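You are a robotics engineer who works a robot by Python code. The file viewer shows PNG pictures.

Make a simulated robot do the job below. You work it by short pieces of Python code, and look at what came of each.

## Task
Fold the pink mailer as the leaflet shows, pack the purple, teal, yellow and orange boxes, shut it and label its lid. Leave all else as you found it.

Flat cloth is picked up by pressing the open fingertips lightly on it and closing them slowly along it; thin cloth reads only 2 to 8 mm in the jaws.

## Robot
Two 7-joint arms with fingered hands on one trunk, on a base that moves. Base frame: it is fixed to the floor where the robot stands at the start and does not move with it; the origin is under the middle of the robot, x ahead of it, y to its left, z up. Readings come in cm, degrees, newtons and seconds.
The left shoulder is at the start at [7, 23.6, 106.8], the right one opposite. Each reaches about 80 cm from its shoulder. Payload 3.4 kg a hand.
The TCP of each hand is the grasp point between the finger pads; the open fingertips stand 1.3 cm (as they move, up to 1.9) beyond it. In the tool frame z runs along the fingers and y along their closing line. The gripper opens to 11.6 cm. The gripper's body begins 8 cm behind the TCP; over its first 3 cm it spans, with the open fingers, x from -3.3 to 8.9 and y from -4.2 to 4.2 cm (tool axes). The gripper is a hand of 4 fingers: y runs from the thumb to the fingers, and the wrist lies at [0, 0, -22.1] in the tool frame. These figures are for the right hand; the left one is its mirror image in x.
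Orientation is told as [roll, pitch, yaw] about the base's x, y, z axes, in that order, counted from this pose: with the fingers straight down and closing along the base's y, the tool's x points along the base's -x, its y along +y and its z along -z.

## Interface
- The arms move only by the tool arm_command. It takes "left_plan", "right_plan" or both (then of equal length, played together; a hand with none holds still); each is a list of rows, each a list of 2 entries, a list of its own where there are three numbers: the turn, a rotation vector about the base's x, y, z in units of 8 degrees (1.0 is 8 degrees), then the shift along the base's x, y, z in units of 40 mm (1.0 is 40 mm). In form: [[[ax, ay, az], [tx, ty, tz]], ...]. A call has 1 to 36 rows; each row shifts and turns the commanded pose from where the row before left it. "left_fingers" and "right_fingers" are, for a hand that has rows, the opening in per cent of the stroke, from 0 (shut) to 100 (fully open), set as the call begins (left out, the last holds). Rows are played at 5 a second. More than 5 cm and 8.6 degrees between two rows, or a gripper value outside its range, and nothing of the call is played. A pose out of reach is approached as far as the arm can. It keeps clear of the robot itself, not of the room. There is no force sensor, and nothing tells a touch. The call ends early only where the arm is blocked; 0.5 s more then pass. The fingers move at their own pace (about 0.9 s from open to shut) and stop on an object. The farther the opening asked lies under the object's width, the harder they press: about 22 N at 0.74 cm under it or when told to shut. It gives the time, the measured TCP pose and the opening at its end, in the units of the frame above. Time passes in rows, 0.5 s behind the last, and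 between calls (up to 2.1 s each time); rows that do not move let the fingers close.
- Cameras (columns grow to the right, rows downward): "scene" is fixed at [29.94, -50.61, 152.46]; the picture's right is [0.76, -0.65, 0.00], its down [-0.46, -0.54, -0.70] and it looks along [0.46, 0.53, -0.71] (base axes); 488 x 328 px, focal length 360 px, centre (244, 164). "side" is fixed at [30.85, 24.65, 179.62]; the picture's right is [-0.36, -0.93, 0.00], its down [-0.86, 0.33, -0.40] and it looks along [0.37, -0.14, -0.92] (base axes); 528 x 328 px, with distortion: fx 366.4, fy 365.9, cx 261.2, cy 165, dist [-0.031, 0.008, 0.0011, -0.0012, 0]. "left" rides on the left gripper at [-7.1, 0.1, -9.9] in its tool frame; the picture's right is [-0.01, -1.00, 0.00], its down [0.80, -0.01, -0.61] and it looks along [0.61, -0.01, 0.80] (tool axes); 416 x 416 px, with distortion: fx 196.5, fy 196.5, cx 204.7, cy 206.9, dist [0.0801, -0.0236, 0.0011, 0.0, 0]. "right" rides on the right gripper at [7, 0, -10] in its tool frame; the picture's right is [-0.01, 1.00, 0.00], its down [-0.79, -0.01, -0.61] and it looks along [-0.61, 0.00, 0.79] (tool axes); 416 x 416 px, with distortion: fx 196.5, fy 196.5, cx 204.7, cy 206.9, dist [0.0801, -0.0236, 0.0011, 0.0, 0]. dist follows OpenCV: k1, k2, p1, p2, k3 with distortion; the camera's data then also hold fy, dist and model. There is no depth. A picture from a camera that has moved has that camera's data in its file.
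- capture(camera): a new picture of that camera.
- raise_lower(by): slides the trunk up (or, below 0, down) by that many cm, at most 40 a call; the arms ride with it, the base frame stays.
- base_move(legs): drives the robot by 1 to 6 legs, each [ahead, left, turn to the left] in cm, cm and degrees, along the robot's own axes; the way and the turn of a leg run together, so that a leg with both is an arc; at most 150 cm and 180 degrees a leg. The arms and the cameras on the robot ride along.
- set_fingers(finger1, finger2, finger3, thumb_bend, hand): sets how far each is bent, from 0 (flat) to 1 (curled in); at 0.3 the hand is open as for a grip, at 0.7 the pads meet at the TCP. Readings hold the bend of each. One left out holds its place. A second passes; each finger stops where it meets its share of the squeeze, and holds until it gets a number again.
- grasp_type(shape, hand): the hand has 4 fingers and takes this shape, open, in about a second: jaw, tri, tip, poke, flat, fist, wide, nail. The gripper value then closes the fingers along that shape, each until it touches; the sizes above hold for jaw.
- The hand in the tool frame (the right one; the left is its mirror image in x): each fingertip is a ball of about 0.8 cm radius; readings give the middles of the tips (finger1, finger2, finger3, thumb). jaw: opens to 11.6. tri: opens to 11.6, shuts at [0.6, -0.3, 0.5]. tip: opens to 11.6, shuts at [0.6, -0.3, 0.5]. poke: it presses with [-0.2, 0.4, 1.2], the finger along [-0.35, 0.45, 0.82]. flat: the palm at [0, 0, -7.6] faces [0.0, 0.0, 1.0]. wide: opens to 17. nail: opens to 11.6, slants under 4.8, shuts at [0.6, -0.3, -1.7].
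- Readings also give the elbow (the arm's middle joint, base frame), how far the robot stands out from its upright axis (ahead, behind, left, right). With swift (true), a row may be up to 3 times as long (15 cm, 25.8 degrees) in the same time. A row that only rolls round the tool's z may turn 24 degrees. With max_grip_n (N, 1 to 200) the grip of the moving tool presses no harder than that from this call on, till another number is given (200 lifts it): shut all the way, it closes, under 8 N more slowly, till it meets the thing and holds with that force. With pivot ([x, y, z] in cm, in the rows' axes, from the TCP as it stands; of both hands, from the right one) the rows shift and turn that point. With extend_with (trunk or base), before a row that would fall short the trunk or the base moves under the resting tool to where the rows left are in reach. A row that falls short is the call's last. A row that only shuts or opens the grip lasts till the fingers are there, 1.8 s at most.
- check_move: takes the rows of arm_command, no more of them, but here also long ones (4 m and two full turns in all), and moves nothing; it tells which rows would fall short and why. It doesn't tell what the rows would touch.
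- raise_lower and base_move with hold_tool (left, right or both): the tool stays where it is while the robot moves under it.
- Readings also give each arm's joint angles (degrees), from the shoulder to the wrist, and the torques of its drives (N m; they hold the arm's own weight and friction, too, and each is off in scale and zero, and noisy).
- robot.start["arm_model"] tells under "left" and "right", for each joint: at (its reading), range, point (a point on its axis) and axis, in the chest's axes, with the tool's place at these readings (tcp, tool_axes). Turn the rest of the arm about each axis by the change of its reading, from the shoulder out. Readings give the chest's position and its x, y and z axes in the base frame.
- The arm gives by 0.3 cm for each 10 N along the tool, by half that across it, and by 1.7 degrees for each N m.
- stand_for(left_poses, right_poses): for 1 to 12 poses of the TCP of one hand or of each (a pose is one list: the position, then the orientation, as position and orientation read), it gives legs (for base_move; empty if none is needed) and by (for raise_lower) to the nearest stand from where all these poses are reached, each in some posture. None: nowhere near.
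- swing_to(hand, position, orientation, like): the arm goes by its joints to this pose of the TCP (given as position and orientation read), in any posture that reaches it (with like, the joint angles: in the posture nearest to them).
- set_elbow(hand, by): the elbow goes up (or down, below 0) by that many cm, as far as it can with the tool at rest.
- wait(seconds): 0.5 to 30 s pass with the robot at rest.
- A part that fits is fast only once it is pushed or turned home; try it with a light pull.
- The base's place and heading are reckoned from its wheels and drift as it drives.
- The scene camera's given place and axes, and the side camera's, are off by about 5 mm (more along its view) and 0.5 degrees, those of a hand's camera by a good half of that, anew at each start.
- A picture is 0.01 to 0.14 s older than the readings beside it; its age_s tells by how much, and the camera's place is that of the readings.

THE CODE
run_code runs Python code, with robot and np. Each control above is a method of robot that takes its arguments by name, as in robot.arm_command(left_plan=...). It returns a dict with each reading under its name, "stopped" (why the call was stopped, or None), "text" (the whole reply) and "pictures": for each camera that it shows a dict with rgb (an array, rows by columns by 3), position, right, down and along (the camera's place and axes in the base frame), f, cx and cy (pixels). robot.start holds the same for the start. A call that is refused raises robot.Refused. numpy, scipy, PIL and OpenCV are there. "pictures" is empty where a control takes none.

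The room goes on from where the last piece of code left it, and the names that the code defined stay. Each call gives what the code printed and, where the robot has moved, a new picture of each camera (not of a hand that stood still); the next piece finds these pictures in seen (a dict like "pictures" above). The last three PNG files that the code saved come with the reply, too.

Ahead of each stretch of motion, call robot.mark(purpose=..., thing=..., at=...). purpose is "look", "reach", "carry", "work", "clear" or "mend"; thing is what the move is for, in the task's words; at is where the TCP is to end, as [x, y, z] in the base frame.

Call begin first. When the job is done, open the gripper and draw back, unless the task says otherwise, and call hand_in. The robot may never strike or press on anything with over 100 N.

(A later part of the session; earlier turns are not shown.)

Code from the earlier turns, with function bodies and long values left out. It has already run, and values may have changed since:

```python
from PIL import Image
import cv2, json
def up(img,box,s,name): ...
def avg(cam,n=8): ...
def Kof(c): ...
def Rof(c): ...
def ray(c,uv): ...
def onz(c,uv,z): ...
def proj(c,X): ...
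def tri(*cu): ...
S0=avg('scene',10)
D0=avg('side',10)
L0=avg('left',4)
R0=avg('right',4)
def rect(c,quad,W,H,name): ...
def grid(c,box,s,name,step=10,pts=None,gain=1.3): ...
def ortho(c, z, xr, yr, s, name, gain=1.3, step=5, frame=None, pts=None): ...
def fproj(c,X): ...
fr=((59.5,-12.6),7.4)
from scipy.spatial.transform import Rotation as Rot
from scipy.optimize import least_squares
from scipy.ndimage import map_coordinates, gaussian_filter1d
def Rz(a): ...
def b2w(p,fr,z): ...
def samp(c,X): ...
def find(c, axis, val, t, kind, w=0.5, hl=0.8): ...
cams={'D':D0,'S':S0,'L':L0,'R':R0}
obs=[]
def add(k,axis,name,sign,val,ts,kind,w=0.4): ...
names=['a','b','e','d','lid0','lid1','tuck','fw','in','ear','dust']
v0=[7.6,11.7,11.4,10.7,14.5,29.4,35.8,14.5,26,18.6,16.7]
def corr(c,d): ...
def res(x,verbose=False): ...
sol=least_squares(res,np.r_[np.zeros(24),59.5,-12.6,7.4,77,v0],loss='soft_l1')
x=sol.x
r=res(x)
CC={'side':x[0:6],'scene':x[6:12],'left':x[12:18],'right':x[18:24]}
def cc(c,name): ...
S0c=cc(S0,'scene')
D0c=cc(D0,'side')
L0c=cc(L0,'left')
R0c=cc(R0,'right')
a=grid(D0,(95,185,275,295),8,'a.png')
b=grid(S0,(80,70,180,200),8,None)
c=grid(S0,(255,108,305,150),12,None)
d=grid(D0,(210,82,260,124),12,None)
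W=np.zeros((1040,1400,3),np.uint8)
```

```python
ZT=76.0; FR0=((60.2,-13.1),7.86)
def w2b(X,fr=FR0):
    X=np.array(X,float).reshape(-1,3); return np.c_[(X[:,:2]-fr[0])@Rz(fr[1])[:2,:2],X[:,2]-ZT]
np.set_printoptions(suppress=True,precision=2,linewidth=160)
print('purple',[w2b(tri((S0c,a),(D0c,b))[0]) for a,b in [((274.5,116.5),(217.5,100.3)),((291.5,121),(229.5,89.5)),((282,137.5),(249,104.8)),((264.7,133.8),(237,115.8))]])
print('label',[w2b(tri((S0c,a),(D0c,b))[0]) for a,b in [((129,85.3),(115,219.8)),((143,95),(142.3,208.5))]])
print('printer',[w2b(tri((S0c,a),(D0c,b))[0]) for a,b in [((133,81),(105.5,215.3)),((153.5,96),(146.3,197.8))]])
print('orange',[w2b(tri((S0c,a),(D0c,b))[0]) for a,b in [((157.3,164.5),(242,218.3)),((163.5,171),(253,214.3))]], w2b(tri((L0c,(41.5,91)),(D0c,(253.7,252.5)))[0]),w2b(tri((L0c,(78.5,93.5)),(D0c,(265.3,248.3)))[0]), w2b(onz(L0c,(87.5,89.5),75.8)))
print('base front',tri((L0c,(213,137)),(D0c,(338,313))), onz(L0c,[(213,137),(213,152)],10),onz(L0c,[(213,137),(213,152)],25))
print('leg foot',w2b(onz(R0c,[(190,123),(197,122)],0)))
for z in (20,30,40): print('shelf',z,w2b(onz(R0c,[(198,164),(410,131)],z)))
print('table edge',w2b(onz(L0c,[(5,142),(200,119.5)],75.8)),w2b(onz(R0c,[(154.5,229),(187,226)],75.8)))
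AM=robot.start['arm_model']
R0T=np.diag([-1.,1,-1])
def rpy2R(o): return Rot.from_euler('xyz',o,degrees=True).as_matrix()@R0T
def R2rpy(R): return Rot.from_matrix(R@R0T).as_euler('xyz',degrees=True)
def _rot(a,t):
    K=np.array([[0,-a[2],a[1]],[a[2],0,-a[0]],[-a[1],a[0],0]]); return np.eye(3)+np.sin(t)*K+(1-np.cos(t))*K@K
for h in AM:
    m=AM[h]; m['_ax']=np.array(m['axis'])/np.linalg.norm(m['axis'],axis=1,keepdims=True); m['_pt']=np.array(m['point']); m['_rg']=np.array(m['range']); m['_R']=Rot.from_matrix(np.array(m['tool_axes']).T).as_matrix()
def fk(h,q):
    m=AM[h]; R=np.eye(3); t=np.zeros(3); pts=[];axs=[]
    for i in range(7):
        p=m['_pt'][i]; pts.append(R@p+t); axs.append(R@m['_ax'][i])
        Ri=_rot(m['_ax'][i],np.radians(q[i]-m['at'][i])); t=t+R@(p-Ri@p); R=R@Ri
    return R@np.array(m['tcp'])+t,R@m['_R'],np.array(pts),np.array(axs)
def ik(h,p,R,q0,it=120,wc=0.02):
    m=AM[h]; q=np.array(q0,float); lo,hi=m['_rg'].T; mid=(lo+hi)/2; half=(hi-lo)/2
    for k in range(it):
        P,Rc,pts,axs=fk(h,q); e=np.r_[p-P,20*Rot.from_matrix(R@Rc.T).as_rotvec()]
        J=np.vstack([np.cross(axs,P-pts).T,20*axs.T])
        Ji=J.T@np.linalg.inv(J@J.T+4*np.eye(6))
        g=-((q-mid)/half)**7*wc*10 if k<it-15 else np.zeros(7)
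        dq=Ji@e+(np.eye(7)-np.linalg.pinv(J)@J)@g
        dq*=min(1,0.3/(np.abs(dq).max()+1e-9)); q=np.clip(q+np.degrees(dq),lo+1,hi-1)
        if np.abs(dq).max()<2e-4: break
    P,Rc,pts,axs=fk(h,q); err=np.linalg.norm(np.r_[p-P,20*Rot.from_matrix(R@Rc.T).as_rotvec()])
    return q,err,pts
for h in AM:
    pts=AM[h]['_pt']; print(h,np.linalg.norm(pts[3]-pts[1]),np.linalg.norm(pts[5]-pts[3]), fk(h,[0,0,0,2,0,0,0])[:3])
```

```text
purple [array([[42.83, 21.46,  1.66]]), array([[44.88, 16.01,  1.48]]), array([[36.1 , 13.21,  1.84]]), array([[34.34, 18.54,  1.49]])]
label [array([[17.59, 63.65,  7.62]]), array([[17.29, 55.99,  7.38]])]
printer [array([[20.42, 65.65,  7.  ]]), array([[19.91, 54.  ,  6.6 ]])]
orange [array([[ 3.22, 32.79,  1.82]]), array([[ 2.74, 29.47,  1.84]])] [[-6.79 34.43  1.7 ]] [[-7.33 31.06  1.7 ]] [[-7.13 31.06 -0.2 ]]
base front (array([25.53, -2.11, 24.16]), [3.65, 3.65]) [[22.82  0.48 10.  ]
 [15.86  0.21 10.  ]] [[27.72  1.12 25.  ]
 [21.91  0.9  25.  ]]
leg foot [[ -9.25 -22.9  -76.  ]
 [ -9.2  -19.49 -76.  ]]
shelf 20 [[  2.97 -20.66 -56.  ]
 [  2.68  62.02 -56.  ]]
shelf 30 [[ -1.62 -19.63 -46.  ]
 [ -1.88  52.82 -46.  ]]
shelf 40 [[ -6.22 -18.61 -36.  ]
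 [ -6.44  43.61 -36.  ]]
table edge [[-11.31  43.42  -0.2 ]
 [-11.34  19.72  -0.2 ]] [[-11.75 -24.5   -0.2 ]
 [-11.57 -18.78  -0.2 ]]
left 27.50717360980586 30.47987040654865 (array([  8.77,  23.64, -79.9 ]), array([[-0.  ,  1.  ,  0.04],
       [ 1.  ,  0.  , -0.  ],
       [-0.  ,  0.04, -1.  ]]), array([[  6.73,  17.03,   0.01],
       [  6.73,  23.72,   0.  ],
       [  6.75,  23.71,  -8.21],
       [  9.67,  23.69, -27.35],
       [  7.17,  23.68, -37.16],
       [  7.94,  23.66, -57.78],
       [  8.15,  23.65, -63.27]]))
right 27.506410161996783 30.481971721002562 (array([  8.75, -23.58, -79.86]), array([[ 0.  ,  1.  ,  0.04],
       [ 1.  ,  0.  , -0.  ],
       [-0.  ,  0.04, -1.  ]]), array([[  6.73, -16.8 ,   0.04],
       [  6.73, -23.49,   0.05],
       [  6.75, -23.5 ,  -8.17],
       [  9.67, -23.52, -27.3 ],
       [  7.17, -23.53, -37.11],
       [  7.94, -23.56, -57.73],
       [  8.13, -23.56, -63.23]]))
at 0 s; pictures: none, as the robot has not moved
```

```python
def nrm(v): v=np.array(v,float); return v/np.linalg.norm(v)
def Rzy(z,y):
    z=nrm(z); y=np.array(y,float); y=nrm(y-z*(y@z)); return np.c_[np.cross(y,z),y,z]
def Rax(ax,deg): return Rot.from_rotvec(nrm(ax)*np.radians(deg)).as_matrix()
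U,V,Z=np.eye(3)
sd=lambda a:np.sin(np.radians(a)); cd=lambda a:np.cos(np.radians(a))
def test_seq(h,seq,ur,vr,zc,q0=None,verbose=True):
    q=np.array(AM[h]['at'] if q0 is None else q0,float); out=[]
    P,R,_,_=fk(h,q)
    for name,p,Rt in seq:
        pt=np.array(p,float)+[-ur,-vr,ZT-zc]
        rv=Rot.from_matrix(Rt@R.T).as_rotvec(); n=max(2,int(np.linalg.norm(rv)/0.3))
        for i in range(1,n+1):
            q,e,pts=ik(h,P+(pt-P)*i/n,Rot.from_rotvec(rv*i/n).as_matrix()@R,q,it=40 if i<n else 100)
        P,R=pt,Rt; out.append(e)
        if verbose: print(f'{h} {name:10s} err {e:4.1f} q',q.round(0),'elbow',(pts[3]+[ur,vr,zc-ZT]).round(0),'wrist',(pts[5]+[ur,vr,zc-ZT]).round(0))
    return out
du=-6.5
Rs=Rzy([0,cd(25),-sd(25)],-Z)
def lidpose(th,rel):
    Rr=Rax(V,-th); return np.array([du+7.7,0,0])+Rr@np.array([10.4,-8.8,0]), Rr@Rzy([0,cd(rel),-sd(rel)],-Z)
seqR=[('scoop',[du+18,-8.8,2],Rs),('60',*lidpose(60,15)),('115',*lidpose(115,12)),('out',[du-5,-28,12],Rzy([.5,.8,-.2],[1,-.5,0])),
 ('front',[du-14,-5,-3],Rzy([1,.4,0],Z)),('front115',[du-6,-5,6],Rzy([1,.3,-.5],Z)),('ears',[du,-16,3.5],Rzy([0,cd(40),-sd(40)],U)),('ears2',[du,-9,3.5],Rzy([0,cd(50),-sd(50)],U)),
 ('side0',[du-6.5,-23,-3],Rzy(U,V)),('side90',[du,-19,12],Rzy(-Z,V)),('side_in',[du,-11.5,2],Rzy(-Z,V))]
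for ysign in (1,-1):
    seqL=[('pinch',[-13.4,5,0],Rzy([1,-.4,0],ysign*Z)),('lift',[-19,5,14],Rzy([1,-.4,-.3],ysign*Z)),('down',[-20,5,0],Rzy([1,-.4,0],ysign*Z)),('hold',[du,2,1],Rzy([1,-.4,-1],ysign*Z)),('holdv',[du,2,1],Rzy([.3,-.3,-1],ysign*U)),
      ('ears',[du,16,3.5],Rzy([0,-cd(40),-sd(40)],ysign*U)),('side0',[du-6.5,23,-3],Rzy(U,-ysign*V)),('side90',[du,19,12],Rzy(-Z,-ysign*V)),('side_in',[du,11.5,2],Rzy(-Z,-ysign*V))]
    test_seq('left',seqL,-45,0,112); print()
test_seq('right',seqR,-45,0,112)
```

```text
left pinch      err  0.0 q [  2.  43. -84. 110. -95. -64. 114.] elbow [-37.  40.  14.] wrist [-34.  13.   0.]
left lift       err  8.4 q [-15.  53. -79. 143. -74. -65.  71.] elbow [-43.  44.  18.] wrist [-40.  14.  14.]
left down       err  0.0 q [  -8.   43.  -85.  111. -104.  -68.  114.] elbow [-41.  40.  14.] wrist [-41.  13.   0.]
left hold       err  0.0 q [  8.  31. -61. 128. -12. -71.  49.] elbow [-33.  36.  12.] wrist [-22.   8.  16.]
left holdv      err  0.0 q [ 32.  31. -63. 121.  34. -84.  73.] elbow [-24.  36.  16.] wrist [-13.   8.  21.]
left ears       err  0.0 q [ 11.  62. -31. 110. 105. -62.  18.] elbow [-33.  47.  22.] wrist [-7. 33. 18.]
left side0      err  0.0 q [-16.  53. -66. 107. -96. -76.  39.] elbow [-42.  44.  18.] wrist [-35.  23.  -3.]
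left side90     err  0.0 q [ 89.  58. -93. 124.  88. -87. -24.] elbow [-21.  46.  36.] wrist [-7. 19. 34.]
left side_in    err  0.0 q [ 75.  41. -96. 115.  73. -80. -15.] elbow [-17.  40.  30.] wrist [-7. 12. 24.]

left pinch      err  0.0 q [-18.  38. -62. 110.  72.  50. 118.] elbow [-44.  39.  14.] wrist [-34.  13.  -0.]
left lift       err  8.6 q [-20.  52. -75. 143. 105.  62.  70.] elbow [-44.  44.  18.] wrist [-40.  14.  14.]
left down       err  0.0 q [-14.  42. -79. 111.  72.  65. 115.] elbow [-43.  40.  14.] wrist [-41.  13.  -0.]
left hold       err  0.0 q [-21.   6. -37. 128. 162.  61.  13.] elbow [-46.  25.  10.] wrist [-22.   8.  16.]
left holdv      err  2.4 q [-13. -22. -21. 121. 163.  96.  11.] elbow [-41.  12.  11.] wrist [-13.   8.  21.]
left ears       err  0.2 q [107. -22. 146. 110.  98.  88. -83.] elbow [-13.  15.  41.] wrist [-7. 33. 18.]
left side0      err 30.5 q [  80.  -22.  146.  143.  163.  106. -171.] elbow [-13.  15.  29.] wrist [-32.  34.  15.]
left side90     err 19.2 q [ 154.  -22.  146.  134.   64.   43. -134.] elbow [-25.  15.  58.] wrist [-13.  34.  38.]
left side_in    err 35.0 q [ 146.  -22.  146.  143.   98.   28. -148.] elbow [-22.  15.  56.] wrist [-17.  34.  33.]

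right scoop      err  0.0 q [ 51.  24. -55.  43. -57.  73. -99.] elbow [-17. -33.  21.] wrist [ 11. -29.  11.]
right 60         err  0.0 q [  15.   21.  -10.   83.  -76.   71. -143.] elbow [-29. -33.  12.] wrist [  1. -30.  12.]
right 115        err 10.3 q [  -3.   -4.   16.   97.  -88.   95. -171.] elbow [-37. -22.   9.] wrist [ -7. -30.   8.]
right out        err  0.0 q [ -26.   10.   43.  121.  -77.   92. -166.] elbow [-48. -30.  11.] wrist [-23. -46.  17.]
right front      err 48.0 q [ -65.  -22.   -6.  121.  -84.   41. -171.] elbow [-60. -13.  23.] wrist [-36. -15.   4.]
right front115   err 20.5 q [ -60.   -7.  -31.  143. -163.   30. -171.] elbow [-60. -19.  20.] wrist [-31. -11.  17.]
right ears       err  0.0 q [   2.   50.  -16.  110.  -85.   73. -161.] elbow [-35. -44.  18.] wrist [ -7. -33.  18.]
right ears2      err  0.0 q [  30.   56.  -52.  116.  -94.   61. -138.] elbow [-28. -45.  22.] wrist [ -7. -23.  20.]
right side0      err 28.7 q [  74.  -22. -146.  126. -150.  114.  -68.] elbow [-15. -12.  27.] wrist [-40.  -4.  12.]
right side90     err 11.5 q [  97.   58. -101.  125.  -90.   84. -171.] elbow [-22. -45.  38.] wrist [ -7. -19.  34.]
right side_in    err  6.8 q [ 103.   33. -126.  115.  -93.   59. -171.] elbow [-14. -36.  40.] wrist [ -7. -11.  24.]
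at 0 s; pictures: none, as the robot has not moved
```

```python
from scipy.spatial.transform import Slerp
from scipy.interpolate import CubicSpline, PchipInterpolator
ST={'last':robot.start}
CMD={h:(np.array(robot.start[h+'_position']),rpy2R(robot.start[h+'_orientation'])) for h in ('left','right')}
def meas(h,r=None):
    r=r or ST['last']; return np.array(r[h+'_position'],float),rpy2R(r[h+'_orientation'])
def upd(r):
    d=dict(ST['last']); d.update(r); ST['last']=d
def sync(*hs):
    for h in hs or ('left','right'): CMD[h]=meas(h)
BF={'o':np.array([60.2,-13.1,76.0]),'a':7.86}      # box frame (base centre, yaw)
def W(p,R=None,F=None):
    F=F or BF; Q=Rz(F['a']); P=F['o']+Q@np.array(p,float)
    return P if R is None else (P,Q@R)
def Bx(P,R=None,F=None):
    F=F or BF; Q=Rz(F['a']); p=(np.array(P,float)-F['o'])@Q
    return p if R is None else (p,Q.T@R)
def interp(a,b,s):
    rv=Rot.from_matrix(b[1]@a[1].T).as_rotvec(); return a[0]+(b[0]-a[0])*s,Rot.from_rotvec(rv*s).as_matrix()@a[1]
def angd(A,B): return np.degrees(Rot.from_matrix(A@B.T).magnitude())
def path(start,keys,v=3.0,w=7.0,n=None,smooth=True):
    # keys: list of (P,R) or (P,R,v) ; returns dense poses, one per row
    K=[start]+[(k[0],k[1]) for k in keys]; vs=[k[2] if len(k)>2 else v for k in keys]
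    T=np.r_[0,np.cumsum([max(np.linalg.norm(K[i+1][0]-K[i][0])/vs[i],angd(K[i+1][1],K[i][1])/w,1e-3) for i in range(len(keys))])]
    Pp=np.array([k[0] for k in K]); f=PchipInterpolator(T,Pp) if smooth and len(K)>2 else (lambda t:np.array([np.interp(t,T,Pp[:,j]) for j in range(3)]))
    sl=Slerp(T,Rot.from_matrix([k[1] for k in K])); N=n or max(1,int(np.ceil(T[-1]-1e-6)))
    while True:
        out=[(np.array(f(t)),sl(min(t,T[-1])).as_matrix()) for t in np.linspace(0,T[-1],N+1)[1:]]
        al=[start]+out
        if all(np.linalg.norm(al[i+1][0]-al[i][0])<4.9 and angd(al[i+1][1],al[i][1])<8.5 for i in range(N)): return out
        N+=1
def rows(start,poses):
    out=[];p,R=start
    for P,Q in poses:
        out.append([(np.degrees(Rot.from_matrix(Q@R.T).as_rotvec())/8).tolist(),((P-p)/4).tolist()]); p,R=P,Q
    return out
def report(r):
    print('t',r.get('clock'),'stopped',r.get('stopped'))
    for h in ('left','right'):
        P,R=meas(h); p,Rb=Bx(P,R); L=ST['last']
        print(h,'box',p.round(2),'z',Rb[:,2].round(2),'y',Rb[:,1].round(2),'err',(Rz(BF['a']).T@(P-CMD[h][0])).round(2),round(angd(R,CMD[h][1]),1),'open',L[h+'_opening'],'q',np.round(L[h+'_joint angles']),'elb',Bx(L[h+'_elbow']).round(0),'tau',L[h+'_joint torques'])
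def play(left=None,right=None,lf=None,rf=None,quiet=False,**kw):
    pl={h:list(p) for h,p in (('left',left),('right',right)) if p is not None}
    N=max(len(p) for p in pl.values())
    for h in pl: pl[h]+= [pl[h][-1] if pl[h] else CMD[h]]*(N-len(pl[h]))
    nch=int(np.ceil(N/36)); cuts=np.linspace(0,N,nch+1).round().astype(int)
    for a,b in zip(cuts[:-1],cuts[1:]):
        args=dict(kw)
        for h in pl: args[h+'_plan']=rows(CMD[h],pl[h][a:b])
        if a==0:
            if lf is not None: args['left_fingers']=lf
            if rf is not None: args['right_fingers']=rf
        r=robot.arm_command(**args); upd(r)
        if r.get('stopped'):
            print('STOPPED',r['stopped']); print(r['text'][:600]); sync(*pl.keys()); report(r); raise RuntimeError('stopped')
        for h in pl: CMD[h]=pl[h][b-1]
    if not quiet: report(r)
    return r
def check(left=None,right=None):
    args={}
    for h,p in (('left',left),('right',right)):
        if p is not None:
            if len(p)>36: p=[p[i] for i in np.linspace(0,len(p)-1,36).round().astype(int)]
            args[h+'_plan']=rows(CMD[h],p)
    if len(args)==2:
        N=max(len(a) for a in args.values())
        for k in args: args[k]+=[[[0,0,0],[0,0,0]]]*(N-len(args[k]))
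    r=robot.check_move(**args); print(r['text'][:700]); return r
pct=lambda cm:float(np.clip(cm/11.6*100,0,100))
# ---- mailer model (flat coordinates) ----
A_,B_,E_,D_=7.7,11.92,11.54,10.76; L0_,L1_,TK_=14.62,29.71,36.12; S1_,S2_,IN_=18.87,19.6,26.3
def mir(P,su,sv): return [(su*a,sv*b) for a,b in P]
PAN={'base':(None,None,None,[(-A_,-B_),(A_,-B_),(A_,B_),(-A_,B_)]),
 'front':('base',(-A_,0),V,[(-A_,-E_),(-L0_,-E_),(-L0_,E_),(-A_,E_)]),
 'back':('base',(A_,0),-V,[(A_,-E_),(L0_,-E_),(L0_,E_),(A_,E_)]),
 'lid':('back',(L0_,0),-V,[(L0_,-D_),(L1_,-D_),(L1_,D_),(L0_,D_)]),
 'tuck':('lid',(L1_,0),-V,[(L1_,-10.3),(34.6,-10.2),(35.7,-9.6),(TK_,-8.6),(TK_,8.6),(35.7,9.6),(34.6,10.2),(L1_,10.3)])}
ear=[(8.05,E_),(8.05,18.86),(12.8,18.86),(14.2,16.3),(14.45,E_)]
dust=[(14.9,D_),(15.2,12),(17.2,14.2),(21.3,16.6),(23,16.8),(26.9,16.8),(28.9,D_)]
for s,n in ((1,'L'),(-1,'R')):
    PAN['earF'+n]=('front',(0,s*E_),s*U,mir(ear,-1,s)); PAN['earB'+n]=('back',(0,s*E_),s*U,mir(ear,1,s))
    PAN['dust'+n]=('lid',(0,s*D_),s*U,mir(dust,1,s))
    PAN['side'+n]=('base',(0,s*B_),s*U,mir([(-7.8,B_),(7.8,B_),(7.8,S1_),(-7.8,S1_)],1,s))
    PAN['spine'+n]=('side'+n,(0,s*S1_),s*U,mir([(-7.45,S1_),(7.45,S1_),(7.45,S2_),(-7.45,S2_)],1,s))
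    PAN['inner'+n]=('spine'+n,(0,s*S2_),s*U,mir([(-7.45,S2_),(7.45,S2_),(7.2,IN_),(-7.2,IN_)],1,s))
def boxT(ang):
    T={'base':(ang.get('_R',np.eye(3)),ang.get('_t',np.zeros(3)))}
    for n,(par,pt,ax,poly) in PAN.items():
        if par is None: continue
        Rp,tp=T[par]; Ri=_rot(ax,np.radians(ang.get(n,0))); p=np.array([pt[0],pt[1],0.]); T[n]=(Rp@Ri,tp+Rp@(p-Ri@p))
    return T
def pp(ang,n,uv,off=0):   # point of a panel in the box frame
    R,t=boxT(ang)[n]; return R@np.array([uv[0],uv[1],off])+t
def polys(ang):
    T=boxT(ang); return {n:np.c_[np.array(PAN[n][3]),np.zeros(len(PAN[n][3]))]@T[n][0].T+T[n][1] for n in PAN}
def overlay(c,ang,box,s,name,F=None,gain=1.3,only=None,step=20):
    im=grid(c,box,s,None,step=step,gain=gain); F=F or BF
    for n,P in polys(ang).items():
        if only and n not in only: continue
        Q=np.vstack([np.linspace(P[i],P[(i+1)%len(P)],12) for i in range(len(P))])
        uv=fproj(c,Q@Rz(F['a']).T+F['o']); ok=uv[:,0]>-900; xy=((uv-box[:2]+.5)*s).astype(int)
        for i in range(len(xy)-1):
            if ok[i] and ok[i+1]: cv2.line(im,tuple(map(int,xy[i])),tuple(map(int,xy[i+1])),(0,255,0),1,cv2.LINE_AA)
    if name: Image.fromarray(im).save(name)
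    return im
overlay(S0c,{},(135,135,365,328),5,'a.png')
qA=[2,43,-84,110,-95,-64,114]
seq=[('front0',[-13.5,-4,0],Rzy([1,.3,-.15],Z)),('front60',[-9,-4,5],Rzy([.7,.2,-.7],Z)),('front115',[-3,-4,5],Rzy([.15,.2,-1],U)),('lift',[-15,-4,19],Rzy([-.2,.2,-1],U)),('hold',[-4,-2,1],Rzy([.6,.3,-.75],U)),
 ('ears',[-7,-16,3.5],Rzy([0,cd(40),-sd(40)],U)),('side0',[-13.5,-23,-3],Rzy(U,V)),('side90',[-7,-19,12],Rzy(-Z,V)),('side_in',[-7,-11.5,2],Rzy(-Z,V))]
test_seq('right',seq,-45,0,115,q0=qA)
seq=[('hold',[1,5,1],Rzy([0,-sd(25),-cd(25)],V)),('scoop',[11,8.8,3.4],Rzy([0,-cd(15),-sd(15)],-Z)),('115',[-3.7,8.8,9.4],Rax(V,-115)@Rzy([0,-cd(12),-sd(12)],-Z)),('ears',[-7,16,3.5],Rzy([0,-cd(40),-sd(40)],U))]
test_seq('left',seq,-45,0,115)
```

```text
right front0     err  0.0 q [ -6.  37. -77. 109. -89. -61. 107.] elbow [-40. -38.  16.] wrist [-34. -10.   3.]
right front60    err  0.0 q [ -3.  30. -56. 134. -20. -75.  48.] elbow [-38. -35.  14.] wrist [-24.  -8.  20.]
right front115   err  0.0 q [ 51.  33. -72. 111.  54. -83.  71.] elbow [-19. -36.  25.] wrist [-6. -8. 26.]
right lift       err  0.0 q [ 91.  39. -89. 126. 104. -81.  85.] elbow [-15. -38.  40.] wrist [-11.  -8.  40.]
right hold       err  0.0 q [ 38.  38. -84. 121.   5. -65.  97.] elbow [-24. -38.  21.] wrist [-17.  -9.  18.]
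right ears       err  0.0 q [ 29.  68. -59. 107. 116. -49.   9.] elbow [-31. -48.  29.] wrist [ -7. -33.  18.]
right side0      err  0.0 q [-14.  49. -68.  98. -97. -78.  44.] elbow [-42. -43.  20.] wrist [-36. -23.  -3.]
right side90     err  0.0 q [ 81.  59. -90. 125.  82. -86. -24.] elbow [-22. -45.  36.] wrist [ -7. -19.  34.]
right side_in    err  0.0 q [ 69.  41. -95. 113.  68. -80. -15.] elbow [-17. -39.  31.] wrist [ -7. -11.  24.]
left hold       err  0.0 q [ 39.  30. -55.  92.  65. -76. 136.] elbow [-21.  35.  21.] wrist [ 1. 14. 21.]
left scoop      err  0.0 q [ 52.   9. -22.  14. 100. -87.  65.] elbow [-15.  27.  24.] wrist [11. 30.  9.]
left 115        err  0.0 q [ -6.  15.  -1.  92. 111. -78. -30.] elbow [-38.  31.  12.] wrist [-8. 30.  7.]
left ears       err  0.0 q [  0.  49. -18. 107.  94. -70.  15.] elbow [-35.  44.  20.] wrist [-7. 33. 18.]
at 0 s; pictures: a.png
```

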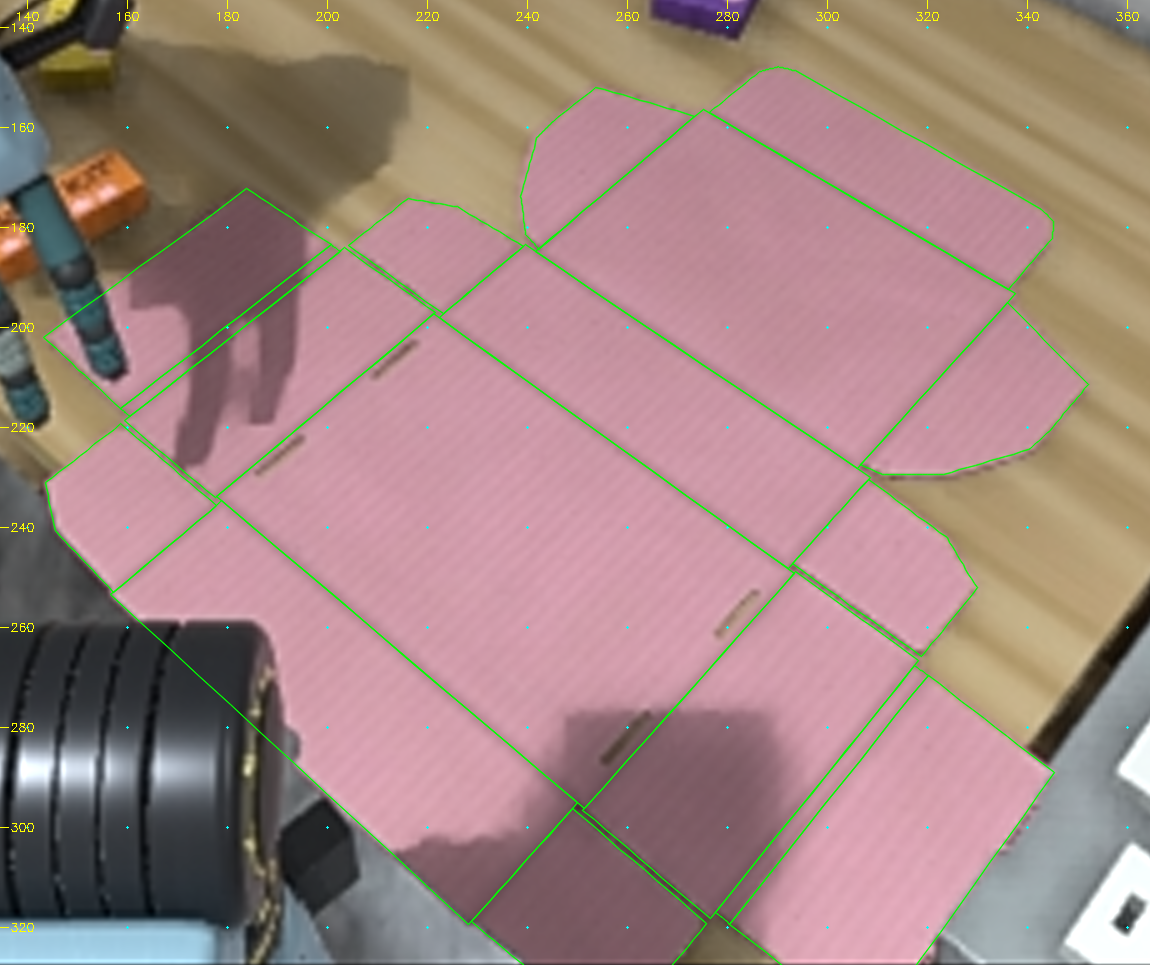

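```python
tgt=W([-44,0,0]); d=tgt[:2]-np.array([0.16,-0.11]); leg=Rz(-0.1-7.76/2)[:2,:2]@d; print(tgt,leg)
robot.mark(purpose='reach',thing='pink mailer',at=W([1,5,1]).round(1).tolist())
r=robot.raise_lower(by=6); upd(r)
r=robot.base_move(legs=[[float(leg[0]),float(leg[1]),7.76]]); upd(r); sync()
print(r['text']); report(r)
```

```text
[ 16.61 -19.12  76.  ] [ 15.09 -20.1 ]
clock: 3.9
left_position: [61.09, -8.28, 96.46]
left_orientation: [0.1, 0.1, 8.1]
left_opening: 11.63
left_shape: jaw
left_bend: [0.3, 0.3, 0.3, 0.3]
left_fingertips: [[-1.96, 6.65, 0.54], [1.85, 6.57, 0.48], [1.9, -6.57, 0.52], [-1.86, -6.61, 0.49]]
left_joint angles: [73.1, 18.1, -60.0, 95.8, 75.0, -115.3, 160.1]
left_joint torques: [11.46, -2.17, 4.85, 2.24, 0.0, 0.0, 0.13]
left_elbow: [45.43, 14.89, 106.46]
right_position: [55.75, -44.04, 96.85]
right_orientation: [0.1, 0.1, 8.1]
right_opening: 11.61
right_shape: jaw
right_bend: [0.3, 0.3, 0.3, 0.3]
right_fingertips: [[1.94, 6.69, 0.51], [-1.86, 6.59, 0.5], [-1.85, -6.6, 0.52], [1.91, -6.64, 0.48]]
right_joint angles: [38.1, 73.8, -20.9, 131.3, -87.7, 111.9, 139.8]
right_joint torques: [8.47, 8.49, 7.14, 0.1, -0.01, 0.01, -0.02]
right_elbow: [38.36, -66.27, 107.61]
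trunk travel left (down, up): [-63.5, 30.5]
robot x, y, heading: [16.78, -19.0, 8.2]
stands out: [54.9, 26.3, 36.6, 57.1]
chest position: [17.14, -19.24, 112.78]
chest axes: [[0.9901, 0.1405, -0.0022], [-0.1405, 0.9901, 0.0007], [0.0023, -0.0004, 1.0]]
t 3.9 stopped None
left box [ 1.54  4.65 20.46] z [-0.  0. -1.] y [-0.  1.  0.] err [0. 0. 0.] 0.0 open 11.63 q [  73.   18.  -60.   96.   75. -115.  160.] elb [-11.  30.  30.] tau [11.46, -2.17, 4.85, 2.24, 0.0, 0.0, 0.13]
right box [ -8.64 -30.04  20.85] z [-0.  0. -1.] y [-0.  1.  0.] err [0. 0. 0.] 0.0 open 11.61 q [ 38.  74. -21. 131. -88. 112. 140.] elb [-29. -50.  32.] tau [8.47, 8.49, 7.14, 0.1, -0.01, 0.01, -0.02]
at 4 s; pictures: scene, right, left, side
```

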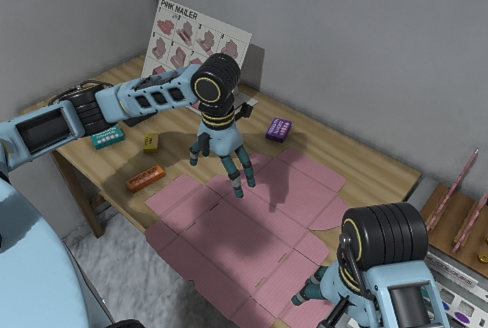

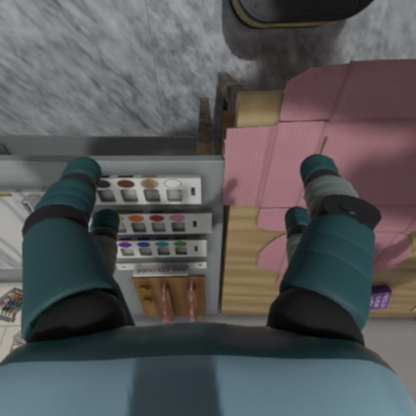

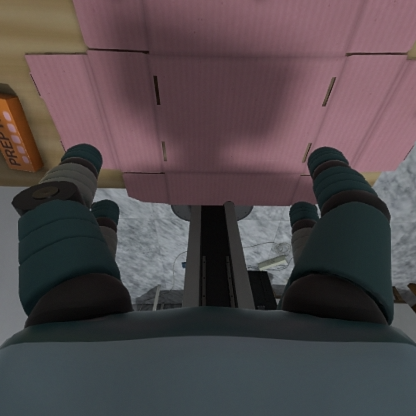

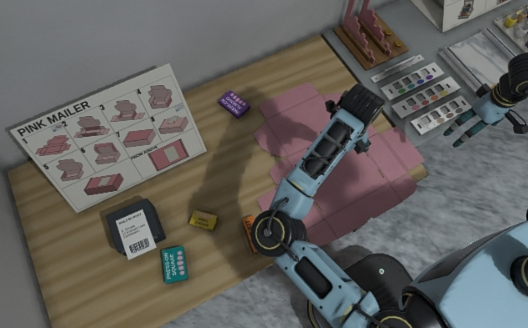

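```python
L1=avg('left',4);R1=avg('right',4);S1=avg('scene',6);D1=avg('side',6)
ortho(cc(L1,'left'),76,(-17,16),(-29,36),22,'a.png',frame=FR0,step=2,gain=1.8)
ortho(cc(R1,'right'),76,(-17,38),(-36,4),22,'b.png',frame=FR0,step=2,gain=1.2)
def tipsW(h,r=None):
    r=r or ST['last']; P,R=meas(h,r); return P+np.array(r[h+'_fingertips'])@R.T
a=grid(S1,(175,45,275,205),7,None,pts=fproj(cc(S1,'scene'),tipsW('left')))
b=grid(D1,(430,50,528,160),7,None,pts=fproj(cc(D1,'side'),tipsW('right')))
Wd=np.zeros((1120,1390,3),np.uint8); Wd[:,:700]=a; Wd[:770,704:]=b; Image.fromarray(Wd).save('c.png')
```

```text
at 4 s; pictures: a.png, b.png, c.png
```

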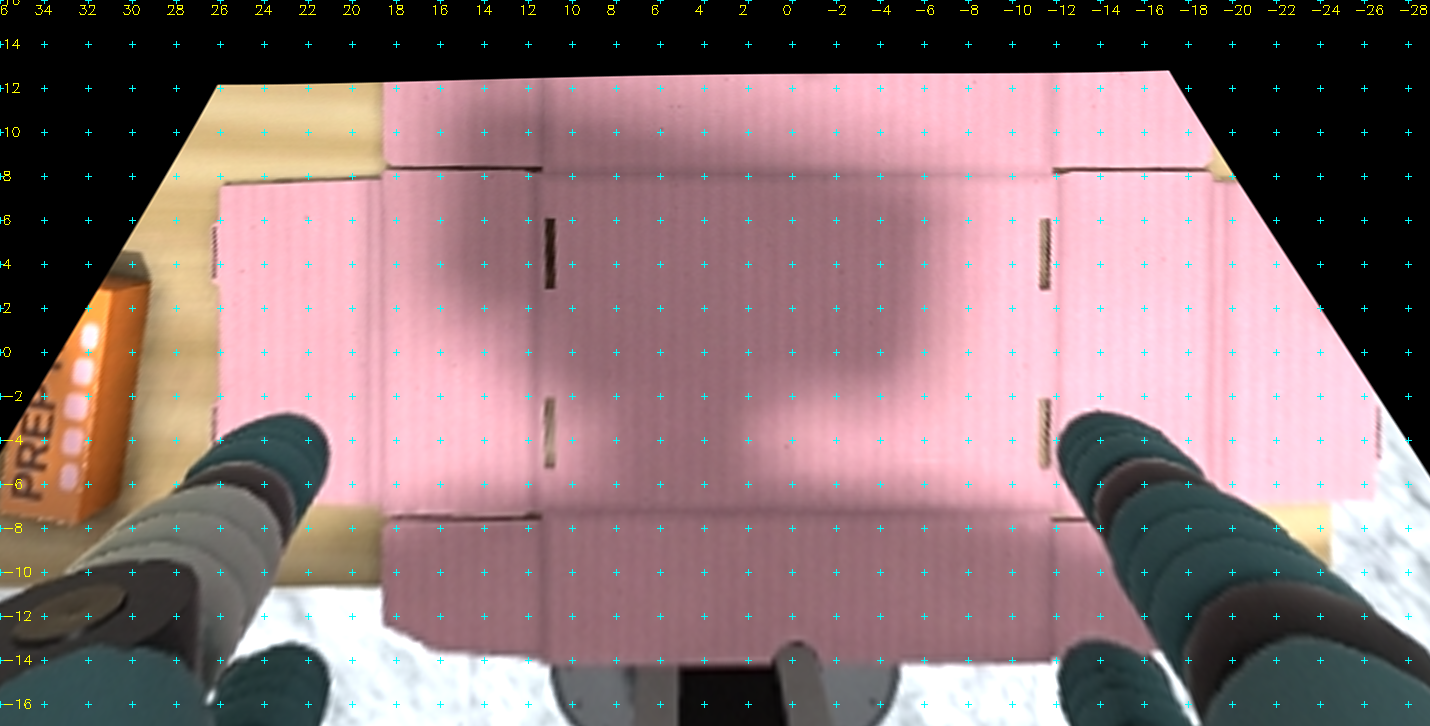

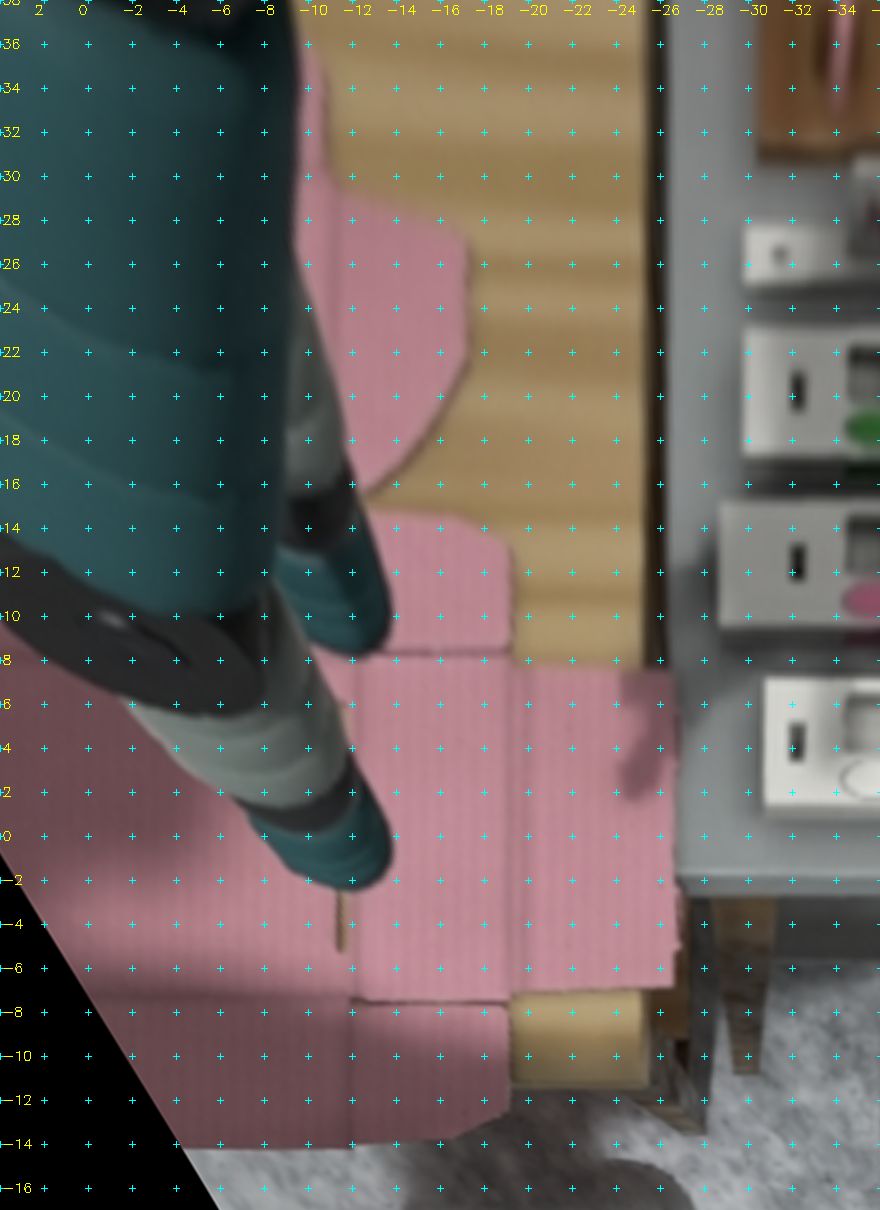

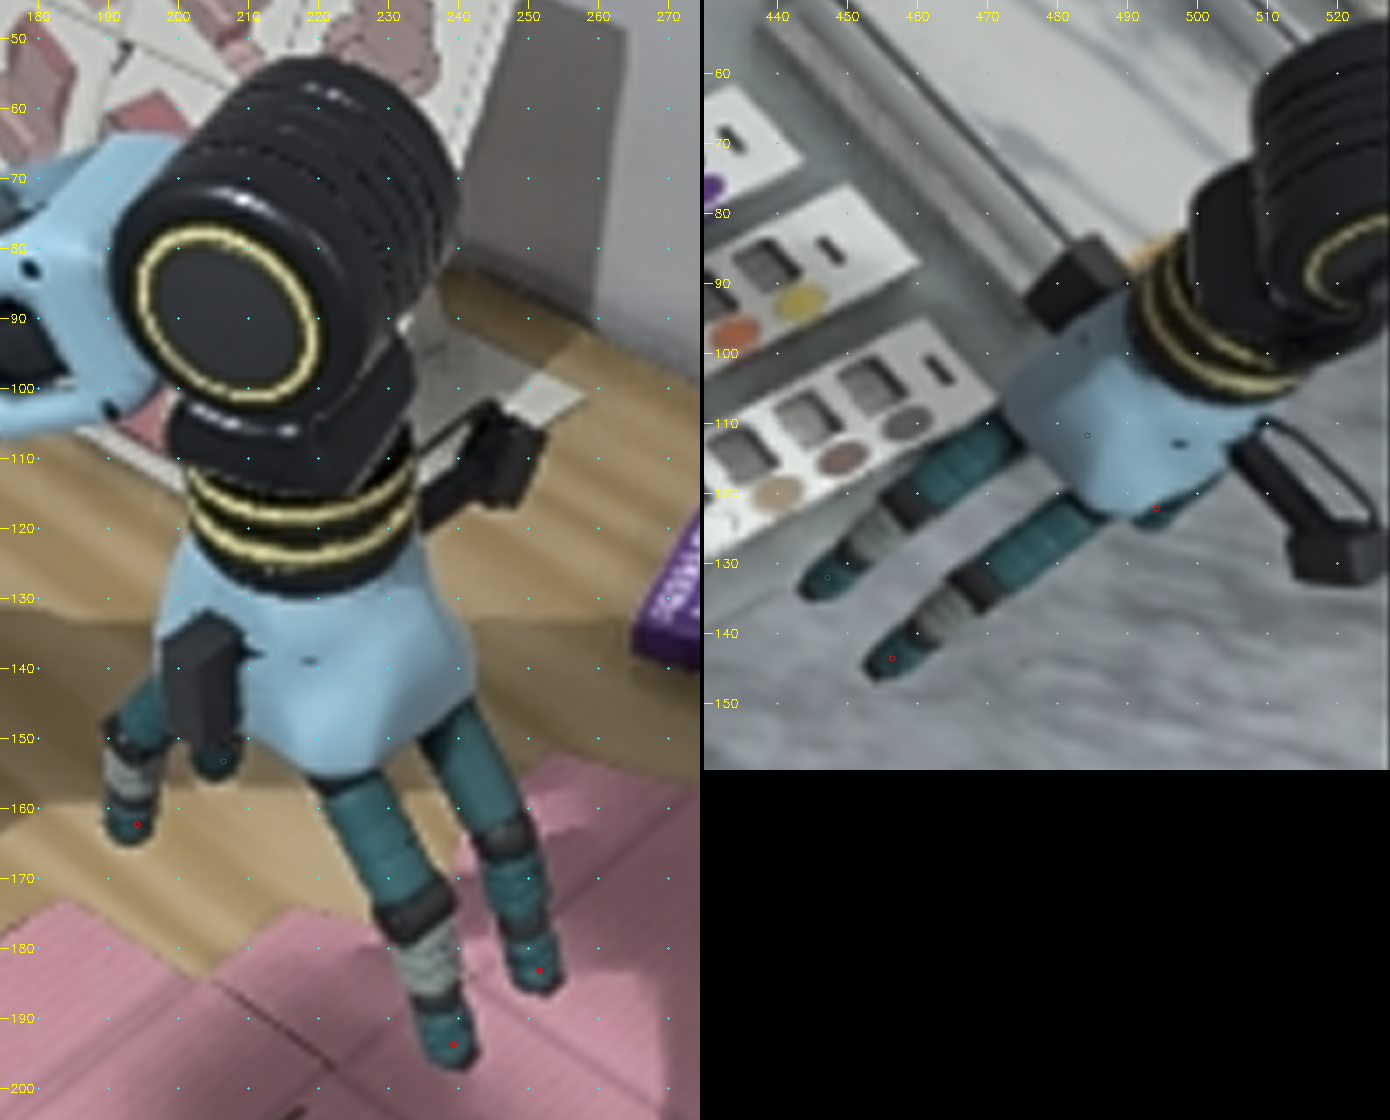

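```python
cams['l']=cc(L1,'left'); cams['r']=cc(R1,'right')
n0=len(obs); fr_old=fr; fr=FR0
_b2w=b2w
def add2(k,axis,name,sign,val,ts,kind,w=0.3):
    c=cams[k]
    for t in ts:
        ds=np.arange(-w-.3,w+.3,0.02); tt=t+np.linspace(-.7,.7,15)
        A,T=np.meshgrid(val+ds,tt,indexing='ij'); p=np.stack([A,T] if axis==0 else [T,A],-1).reshape(-1,2)
        col=samp(c,b2w(p,FR0,76)).reshape(len(ds),len(tt),3).mean(1); m=np.abs(ds)<=w
        g=gaussian_filter1d(col.sum(1),7,order=2) if kind=='r' else np.abs(gaussian_filter1d(col[:,0]+0.5*col[:,2]-1.5*col[:,1],5,order=1))
        i=np.argmax(np.where(m,g,-1e9)); q=[val+ds[i],t] if axis==0 else [t,val+ds[i]]
        obs.append((k,axis,name,sign,fproj(c,b2w(q,FR0,76))[0],q))
add2('l',0,'a',1,8.1,[-9,-5,0,5,9],'r'); add2('l',0,'a',-1,-7.3,[-9,-5,5,9],'r'); add2('l',0,'fw',-1,-14.15,[-8,-3,3,9],'e')
add2('l',1,'b',1,11.65,[-6,0,7],'r',.2); add2('l',1,'b',-1,-12.1,[0,7],'r',.2); add2('l',1,'e',1,11.3,[10.5,-9,-12],'r'); add2('l',1,'e',-1,-11.8,[10.5,-9],'r')
add2('l',1,'ear',1,18.6,[10.5,-9],'e'); add2('l',1,'in',1,26.0,[0,1.5],'e')
add2('r',0,'fw',-1,-14.2,[-6,-10],'e'); add2('r',0,'a',-1,-7.2,[-4,-9],'r'); add2('r',1,'b',-1,-12.15,[-6.2,6],'r',.2); add2('r',1,'ear',-1,-19.15,[10.5,-9.5],'e'); add2('r',1,'in',-1,-26.6,[-6,0.5],'e'); add2('r',1,'dust',-1,-17.2,[24,26],'e')
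cams['l']=L1; cams['r']=R1
tl=tipsW('left'); tr=tipsW('right')
print(fproj(cc(S1,'scene'),tl),fproj(cc(D1,'side'),tr))
tipobs=[('S',tl[1],(193.0,162.0),1),('S',tl[2],(239.0,193.2),1),('S',tl[3],(251.2,182.8),1),('D',tr[1],(446.7,132.3),1),('D',tr[0],(456,143.5),1)]
def res2(x):
    cs={k:corr(cams[k],x[6*i:6*i+6]) for i,k in enumerate('DSLR')}; cs['l']=corr(L1,x[12:18]); cs['r']=corr(R1,x[18:24])
    ox,oy,a,z=x[24:28]; pr=dict(zip(names,x[28:39])); dr=x[39:42]; r=[]
    def old(X): return np.r_[Rz(-dr[2])[:2,:2]@(X[:2]-[ox,oy]-dr[:2])+[ox,oy],X[2]]
    for k,axis,name,sign,uv,q in obs:
        X=onz(cs[k],uv,z)[0]
        if k in 'lr': X=old(X)
        p=(X[:2]-[ox,oy])@Rz(a)[:2,:2]
        r.append((p[axis]-sign*pr[name])/{'D':.06,'S':.05,'L':.025,'R':.06,'l':.035,'r':.05}[k])
    for k,X,uv,w in tipobs: r+=list((fproj(cs[k],old(X))[0]-uv)/0.5)
    for i,k in enumerate('DSLR'):
        s=1 if i<2 else 0.6
        r+=list(x[6*i:6*i+6]/(s*np.array([.4,.4,.7,.4,.4,.4])))
    return np.r_[r,dr/[.5,.5,.4]]
sol=least_squares(res2,np.r_[x,0,0,0],loss='soft_l1'); x2=sol.x
print(x2[:24].reshape(4,6).round(2)); print(x2[24:28].round(2), x2[28:39].round(2), x2[39:].round(2)); r=res2(x2); print(np.std(r[:len(obs)]),r[len(obs):len(obs)+10])
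print(np.sqrt(np.diag(np.linalg.inv(sol.jac.T@sol.jac)))[24:29].round(2))
```

```text
[[206.41 153.22]
 [194.09 162.35]
 [239.31 193.77]
 [251.64 183.15]] [[456.39 143.54]
 [447.08 132.01]
 [484.24 111.65]
 [494.14 122.13]]
[[ 0.04  0.13 -0.26 -0.05  0.04  0.27]
 [ 0.04  0.15  1.21  0.41 -0.25  0.06]
 [-0.17  0.32  0.24  0.15 -0.18 -0.03]
 [ 0.21 -0.31 -0.23  0.1  -0.15 -0.5 ]]
[ 59.8  -12.94   7.91  76.07] [ 7.67 11.89 11.52 10.73 14.58 29.61 36.   14.6  26.22 18.82 16.76] [ 0.44 -0.33 -0.2 ]
0.6614427301939257 [ 0.44  0.06 -0.88  0.31 -0.6  -0.21  0.02 -0.28  0.11  0.42]
[0.18 0.09 0.16 0.23 0.04]
at 4 s; pictures: none, as the robot has not moved
```

```python
CC={'side':x2[0:6],'scene':x2[6:12],'left':x2[12:18],'right':x2[18:24]}
DR={'c':x2[24:26].copy(),'d':x2[39:42].copy()}
def cc(c,name):
    c=corr(c,CC[name])
    if name in('side','scene'):
        Q=Rz(DR['d'][2]); o=np.r_[DR['c'],0]
        c['position']=Q@(c['position']-o)+o+np.r_[DR['d'][:2],0]
        for k in('right','down','along'): c[k]=Q@c[k]
    return c
def shot(name,n=3): return cc(avg(name,n),name)
BF={'o':np.r_[x2[24:26]+x2[39:41],x2[27]],'a':x2[26]+x2[41]}; TF=dict(BF); TF['o']=BF['o'].copy(); ZT=BF['o'][2]; print(BF)
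def chest():
    L=ST['last']; return np.array(L['chest position']),np.array(L['chest axes']).T
def fkW(h,q):
    o,C=chest(); P,R,pts,axs=fk(h,q); return o+C@P,C@R,o+pts@C.T
def ikW(h,P,R,q0):
    o,C=chest(); q,e,pts=ik(h,C.T@(P-o),C.T@R,q0); return q,e,o+pts@C.T
for h in('left','right'): print(h,fkW(h,ST['last'][h+'_joint angles'])[0]-meas(h)[0])
def simswing(h,P,R,q0):
    q,e,_=ikW(h,P,R,q0); print('goal q',q.round(0),round(e,2)); qa=np.array(ST['last'][h+'_joint angles'])
    for s in np.linspace(0,1,11):
        p,Rr,pts=fkW(h,qa+(q-qa)*s); print(round(s,1),Bx(p).round(1),'z',Bx(p,Rr)[1][:,2].round(2),'wrist',Bx(pts[5]).round(0),'elb',Bx(pts[3]).round(0))
    return q
preR=W([-19,-5,3],Rzy([1,.25,-.17],Z))
qR=simswing('right',*preR,[-6,45,-77,109,-89,-61,107])
```

```text
{'o': array([ 60.24, -13.27,  76.07]), 'a': np.float64(7.710878546851043)}
left [-0.23  0.01  0.05]
right [-0.26  0.12  0.2 ]
goal q [-16.  41. -80. 122. -94. -70.  98.] 0.0
0.0 [ -8.8 -29.7  21. ] z [ 0.  0. -1.] wrist [ -9. -30.  43.] elb [-29. -50.  32.]
0.1 [ -7.3 -22.6  16.1] z [ 0.01  0.27 -0.96] wrist [ -8. -29.  37.] elb [-29. -49.  29.]
0.2 [ -6.9 -15.7  12.5] z [ 0.02  0.51 -0.86] wrist [ -7. -27.  32.] elb [-29. -48.  27.]
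0.3 [-7.1 -9.6 10.2] z [ 0.06  0.71 -0.7 ] wrist [ -8. -25.  26.] elb [-29. -47.  25.]
0.4 [-7.5 -4.6  8.9] z [ 0.14  0.84 -0.52] wrist [-11. -23.  20.] elb [-30. -46.  23.]
0.5 [-8.1 -1.2  8. ] z [ 0.26  0.9  -0.34] wrist [-14. -21.  16.] elb [-32. -45.  21.]
0.6 [-8.8  0.7  7.3] z [ 0.42  0.89 -0.19] wrist [-18. -19.  12.] elb [-33. -44.  19.]
0.7 [-10.    1.    6.5] z [ 0.59  0.8  -0.1 ] wrist [-23. -17.   9.] elb [-35. -43.  18.]
0.8 [-11.9   0.    5.4] z [ 0.75  0.65 -0.06] wrist [-29. -14.   7.] elb [-37. -42.  16.]
0.9 [-14.8  -2.1   4.1] z [ 0.88  0.46 -0.09] wrist [-34. -12.   6.] elb [-40. -41.  16.]
1.0 [-19.  -5.   3.] z [ 0.96  0.24 -0.16] wrist [-40. -10.   7.] elb [-42. -40.  15.]
at 4 s; pictures: none, as the robot has not moved
```

```python
preR=W([-19.5,-6,9.5],Rzy([1,.4,-.25],Z))
qR=simswing('right',*preR,[-6,45,-77,109,-89,-61,107])
robot.mark(purpose='reach',thing='front wall of the pink mailer',at=W([-14,-5,2]).round(1).tolist())
r=robot.swing_to(hand='right',position=preR[0].tolist(),orientation=R2rpy(preR[1]).tolist(),like=qR.tolist()); upd(r); CMD['right']=preR; report(r)
```

```text
goal q [-16.  54. -82. 142. -86. -64.  87.] 0.0
0.0 [ -8.8 -29.7  21. ] z [ 0.  0. -1.] wrist [ -9. -30.  43.] elb [-29. -50.  32.]
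0.1 [ -8.4 -22.7  16.1] z [-0.01  0.25 -0.97] wrist [ -8. -28.  38.] elb [-29. -49.  30.]
0.2 [ -9.4 -15.7  12.8] z [-0.02  0.48 -0.87] wrist [ -9. -26.  32.] elb [-29. -49.  28.]
0.3 [-10.9  -9.3  11.2] z [-0.02  0.69 -0.72] wrist [-11. -25.  27.] elb [-30. -48.  26.]
0.4 [-12.6  -4.2  10.9] z [ 0.03  0.85 -0.53] wrist [-13. -23.  23.] elb [-31. -48.  25.]
0.5 [-13.9  -0.5  11.5] z [ 0.13  0.93 -0.34] wrist [-17. -21.  19.] elb [-32. -47.  23.]
0.6 [-14.7   1.5  12.3] z [ 0.28  0.95 -0.17] wrist [-21. -19.  16.] elb [-33. -47.  22.]
0.7 [-15.2   1.7  12.8] z [ 0.46  0.88 -0.06] wrist [-25. -18.  14.] elb [-35. -46.  21.]
0.8 [-15.8   0.4  12.4] z [ 0.65  0.76 -0.04] wrist [-30. -16.  13.] elb [-37. -45.  20.]
0.9 [-17.   -2.3  11.3] z [ 0.81  0.58 -0.1 ] wrist [-35. -15.  13.] elb [-39. -45.  19.]
1.0 [-19.5  -6.    9.5] z [ 0.9   0.36 -0.23] wrist [-40. -14.  15.] elb [-41. -44.  19.]
t 7.8 stopped None
left box [ 1.53  4.83 20.37] z [-0.  0. -1.] y [-0.01  1.    0.  ] err [ 0.02 -0.   -0.02] 0.0 open 11.63 q [  73.   18.  -60.   96.   75. -115.  160.] elb [-11.  30.  30.] tau [10.96, -1.3, 5.07, 2.57, 0.11, -0.05, 0.02]
right box [-19.39  -5.96   9.46] z [ 0.9   0.36 -0.23] y [0.21 0.08 0.97] err [ 0.11  0.04 -0.04] 0.2 open 11.61 q [-15.  54. -83. 142. -86. -65.  87.] elb [-41. -44.  19.] tau [-1.23, 3.26, -0.38, 4.19, -0.56, 0.09, 0.02]
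at 8 s; pictures: scene, right, side
```

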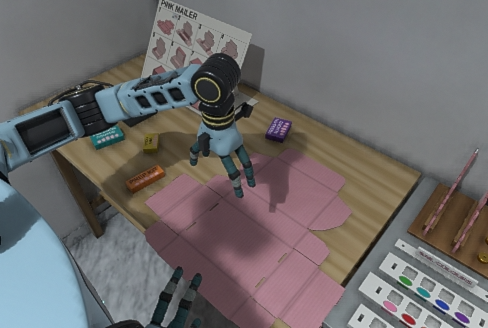

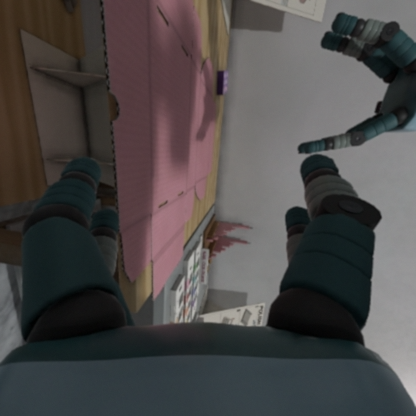

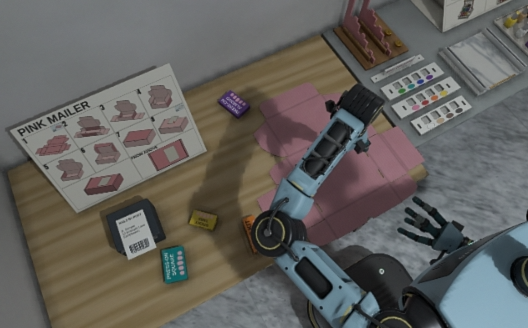

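```python
R2=shot('right')
overlay(R2,{},(0,0,260,340),4,'a.png',gain=1.6)
grid(R2,(280,0,416,180),7,'b.png',gain=1.6,pts=fproj(R2,tipsW('left')))
D2=shot('side'); grid(D2,(390,180,490,270),10,'c.png',gain=1.6,pts=fproj(D2,tipsW('right')))
```

```text
at 8 s; pictures: a.png, b.png, c.png
```

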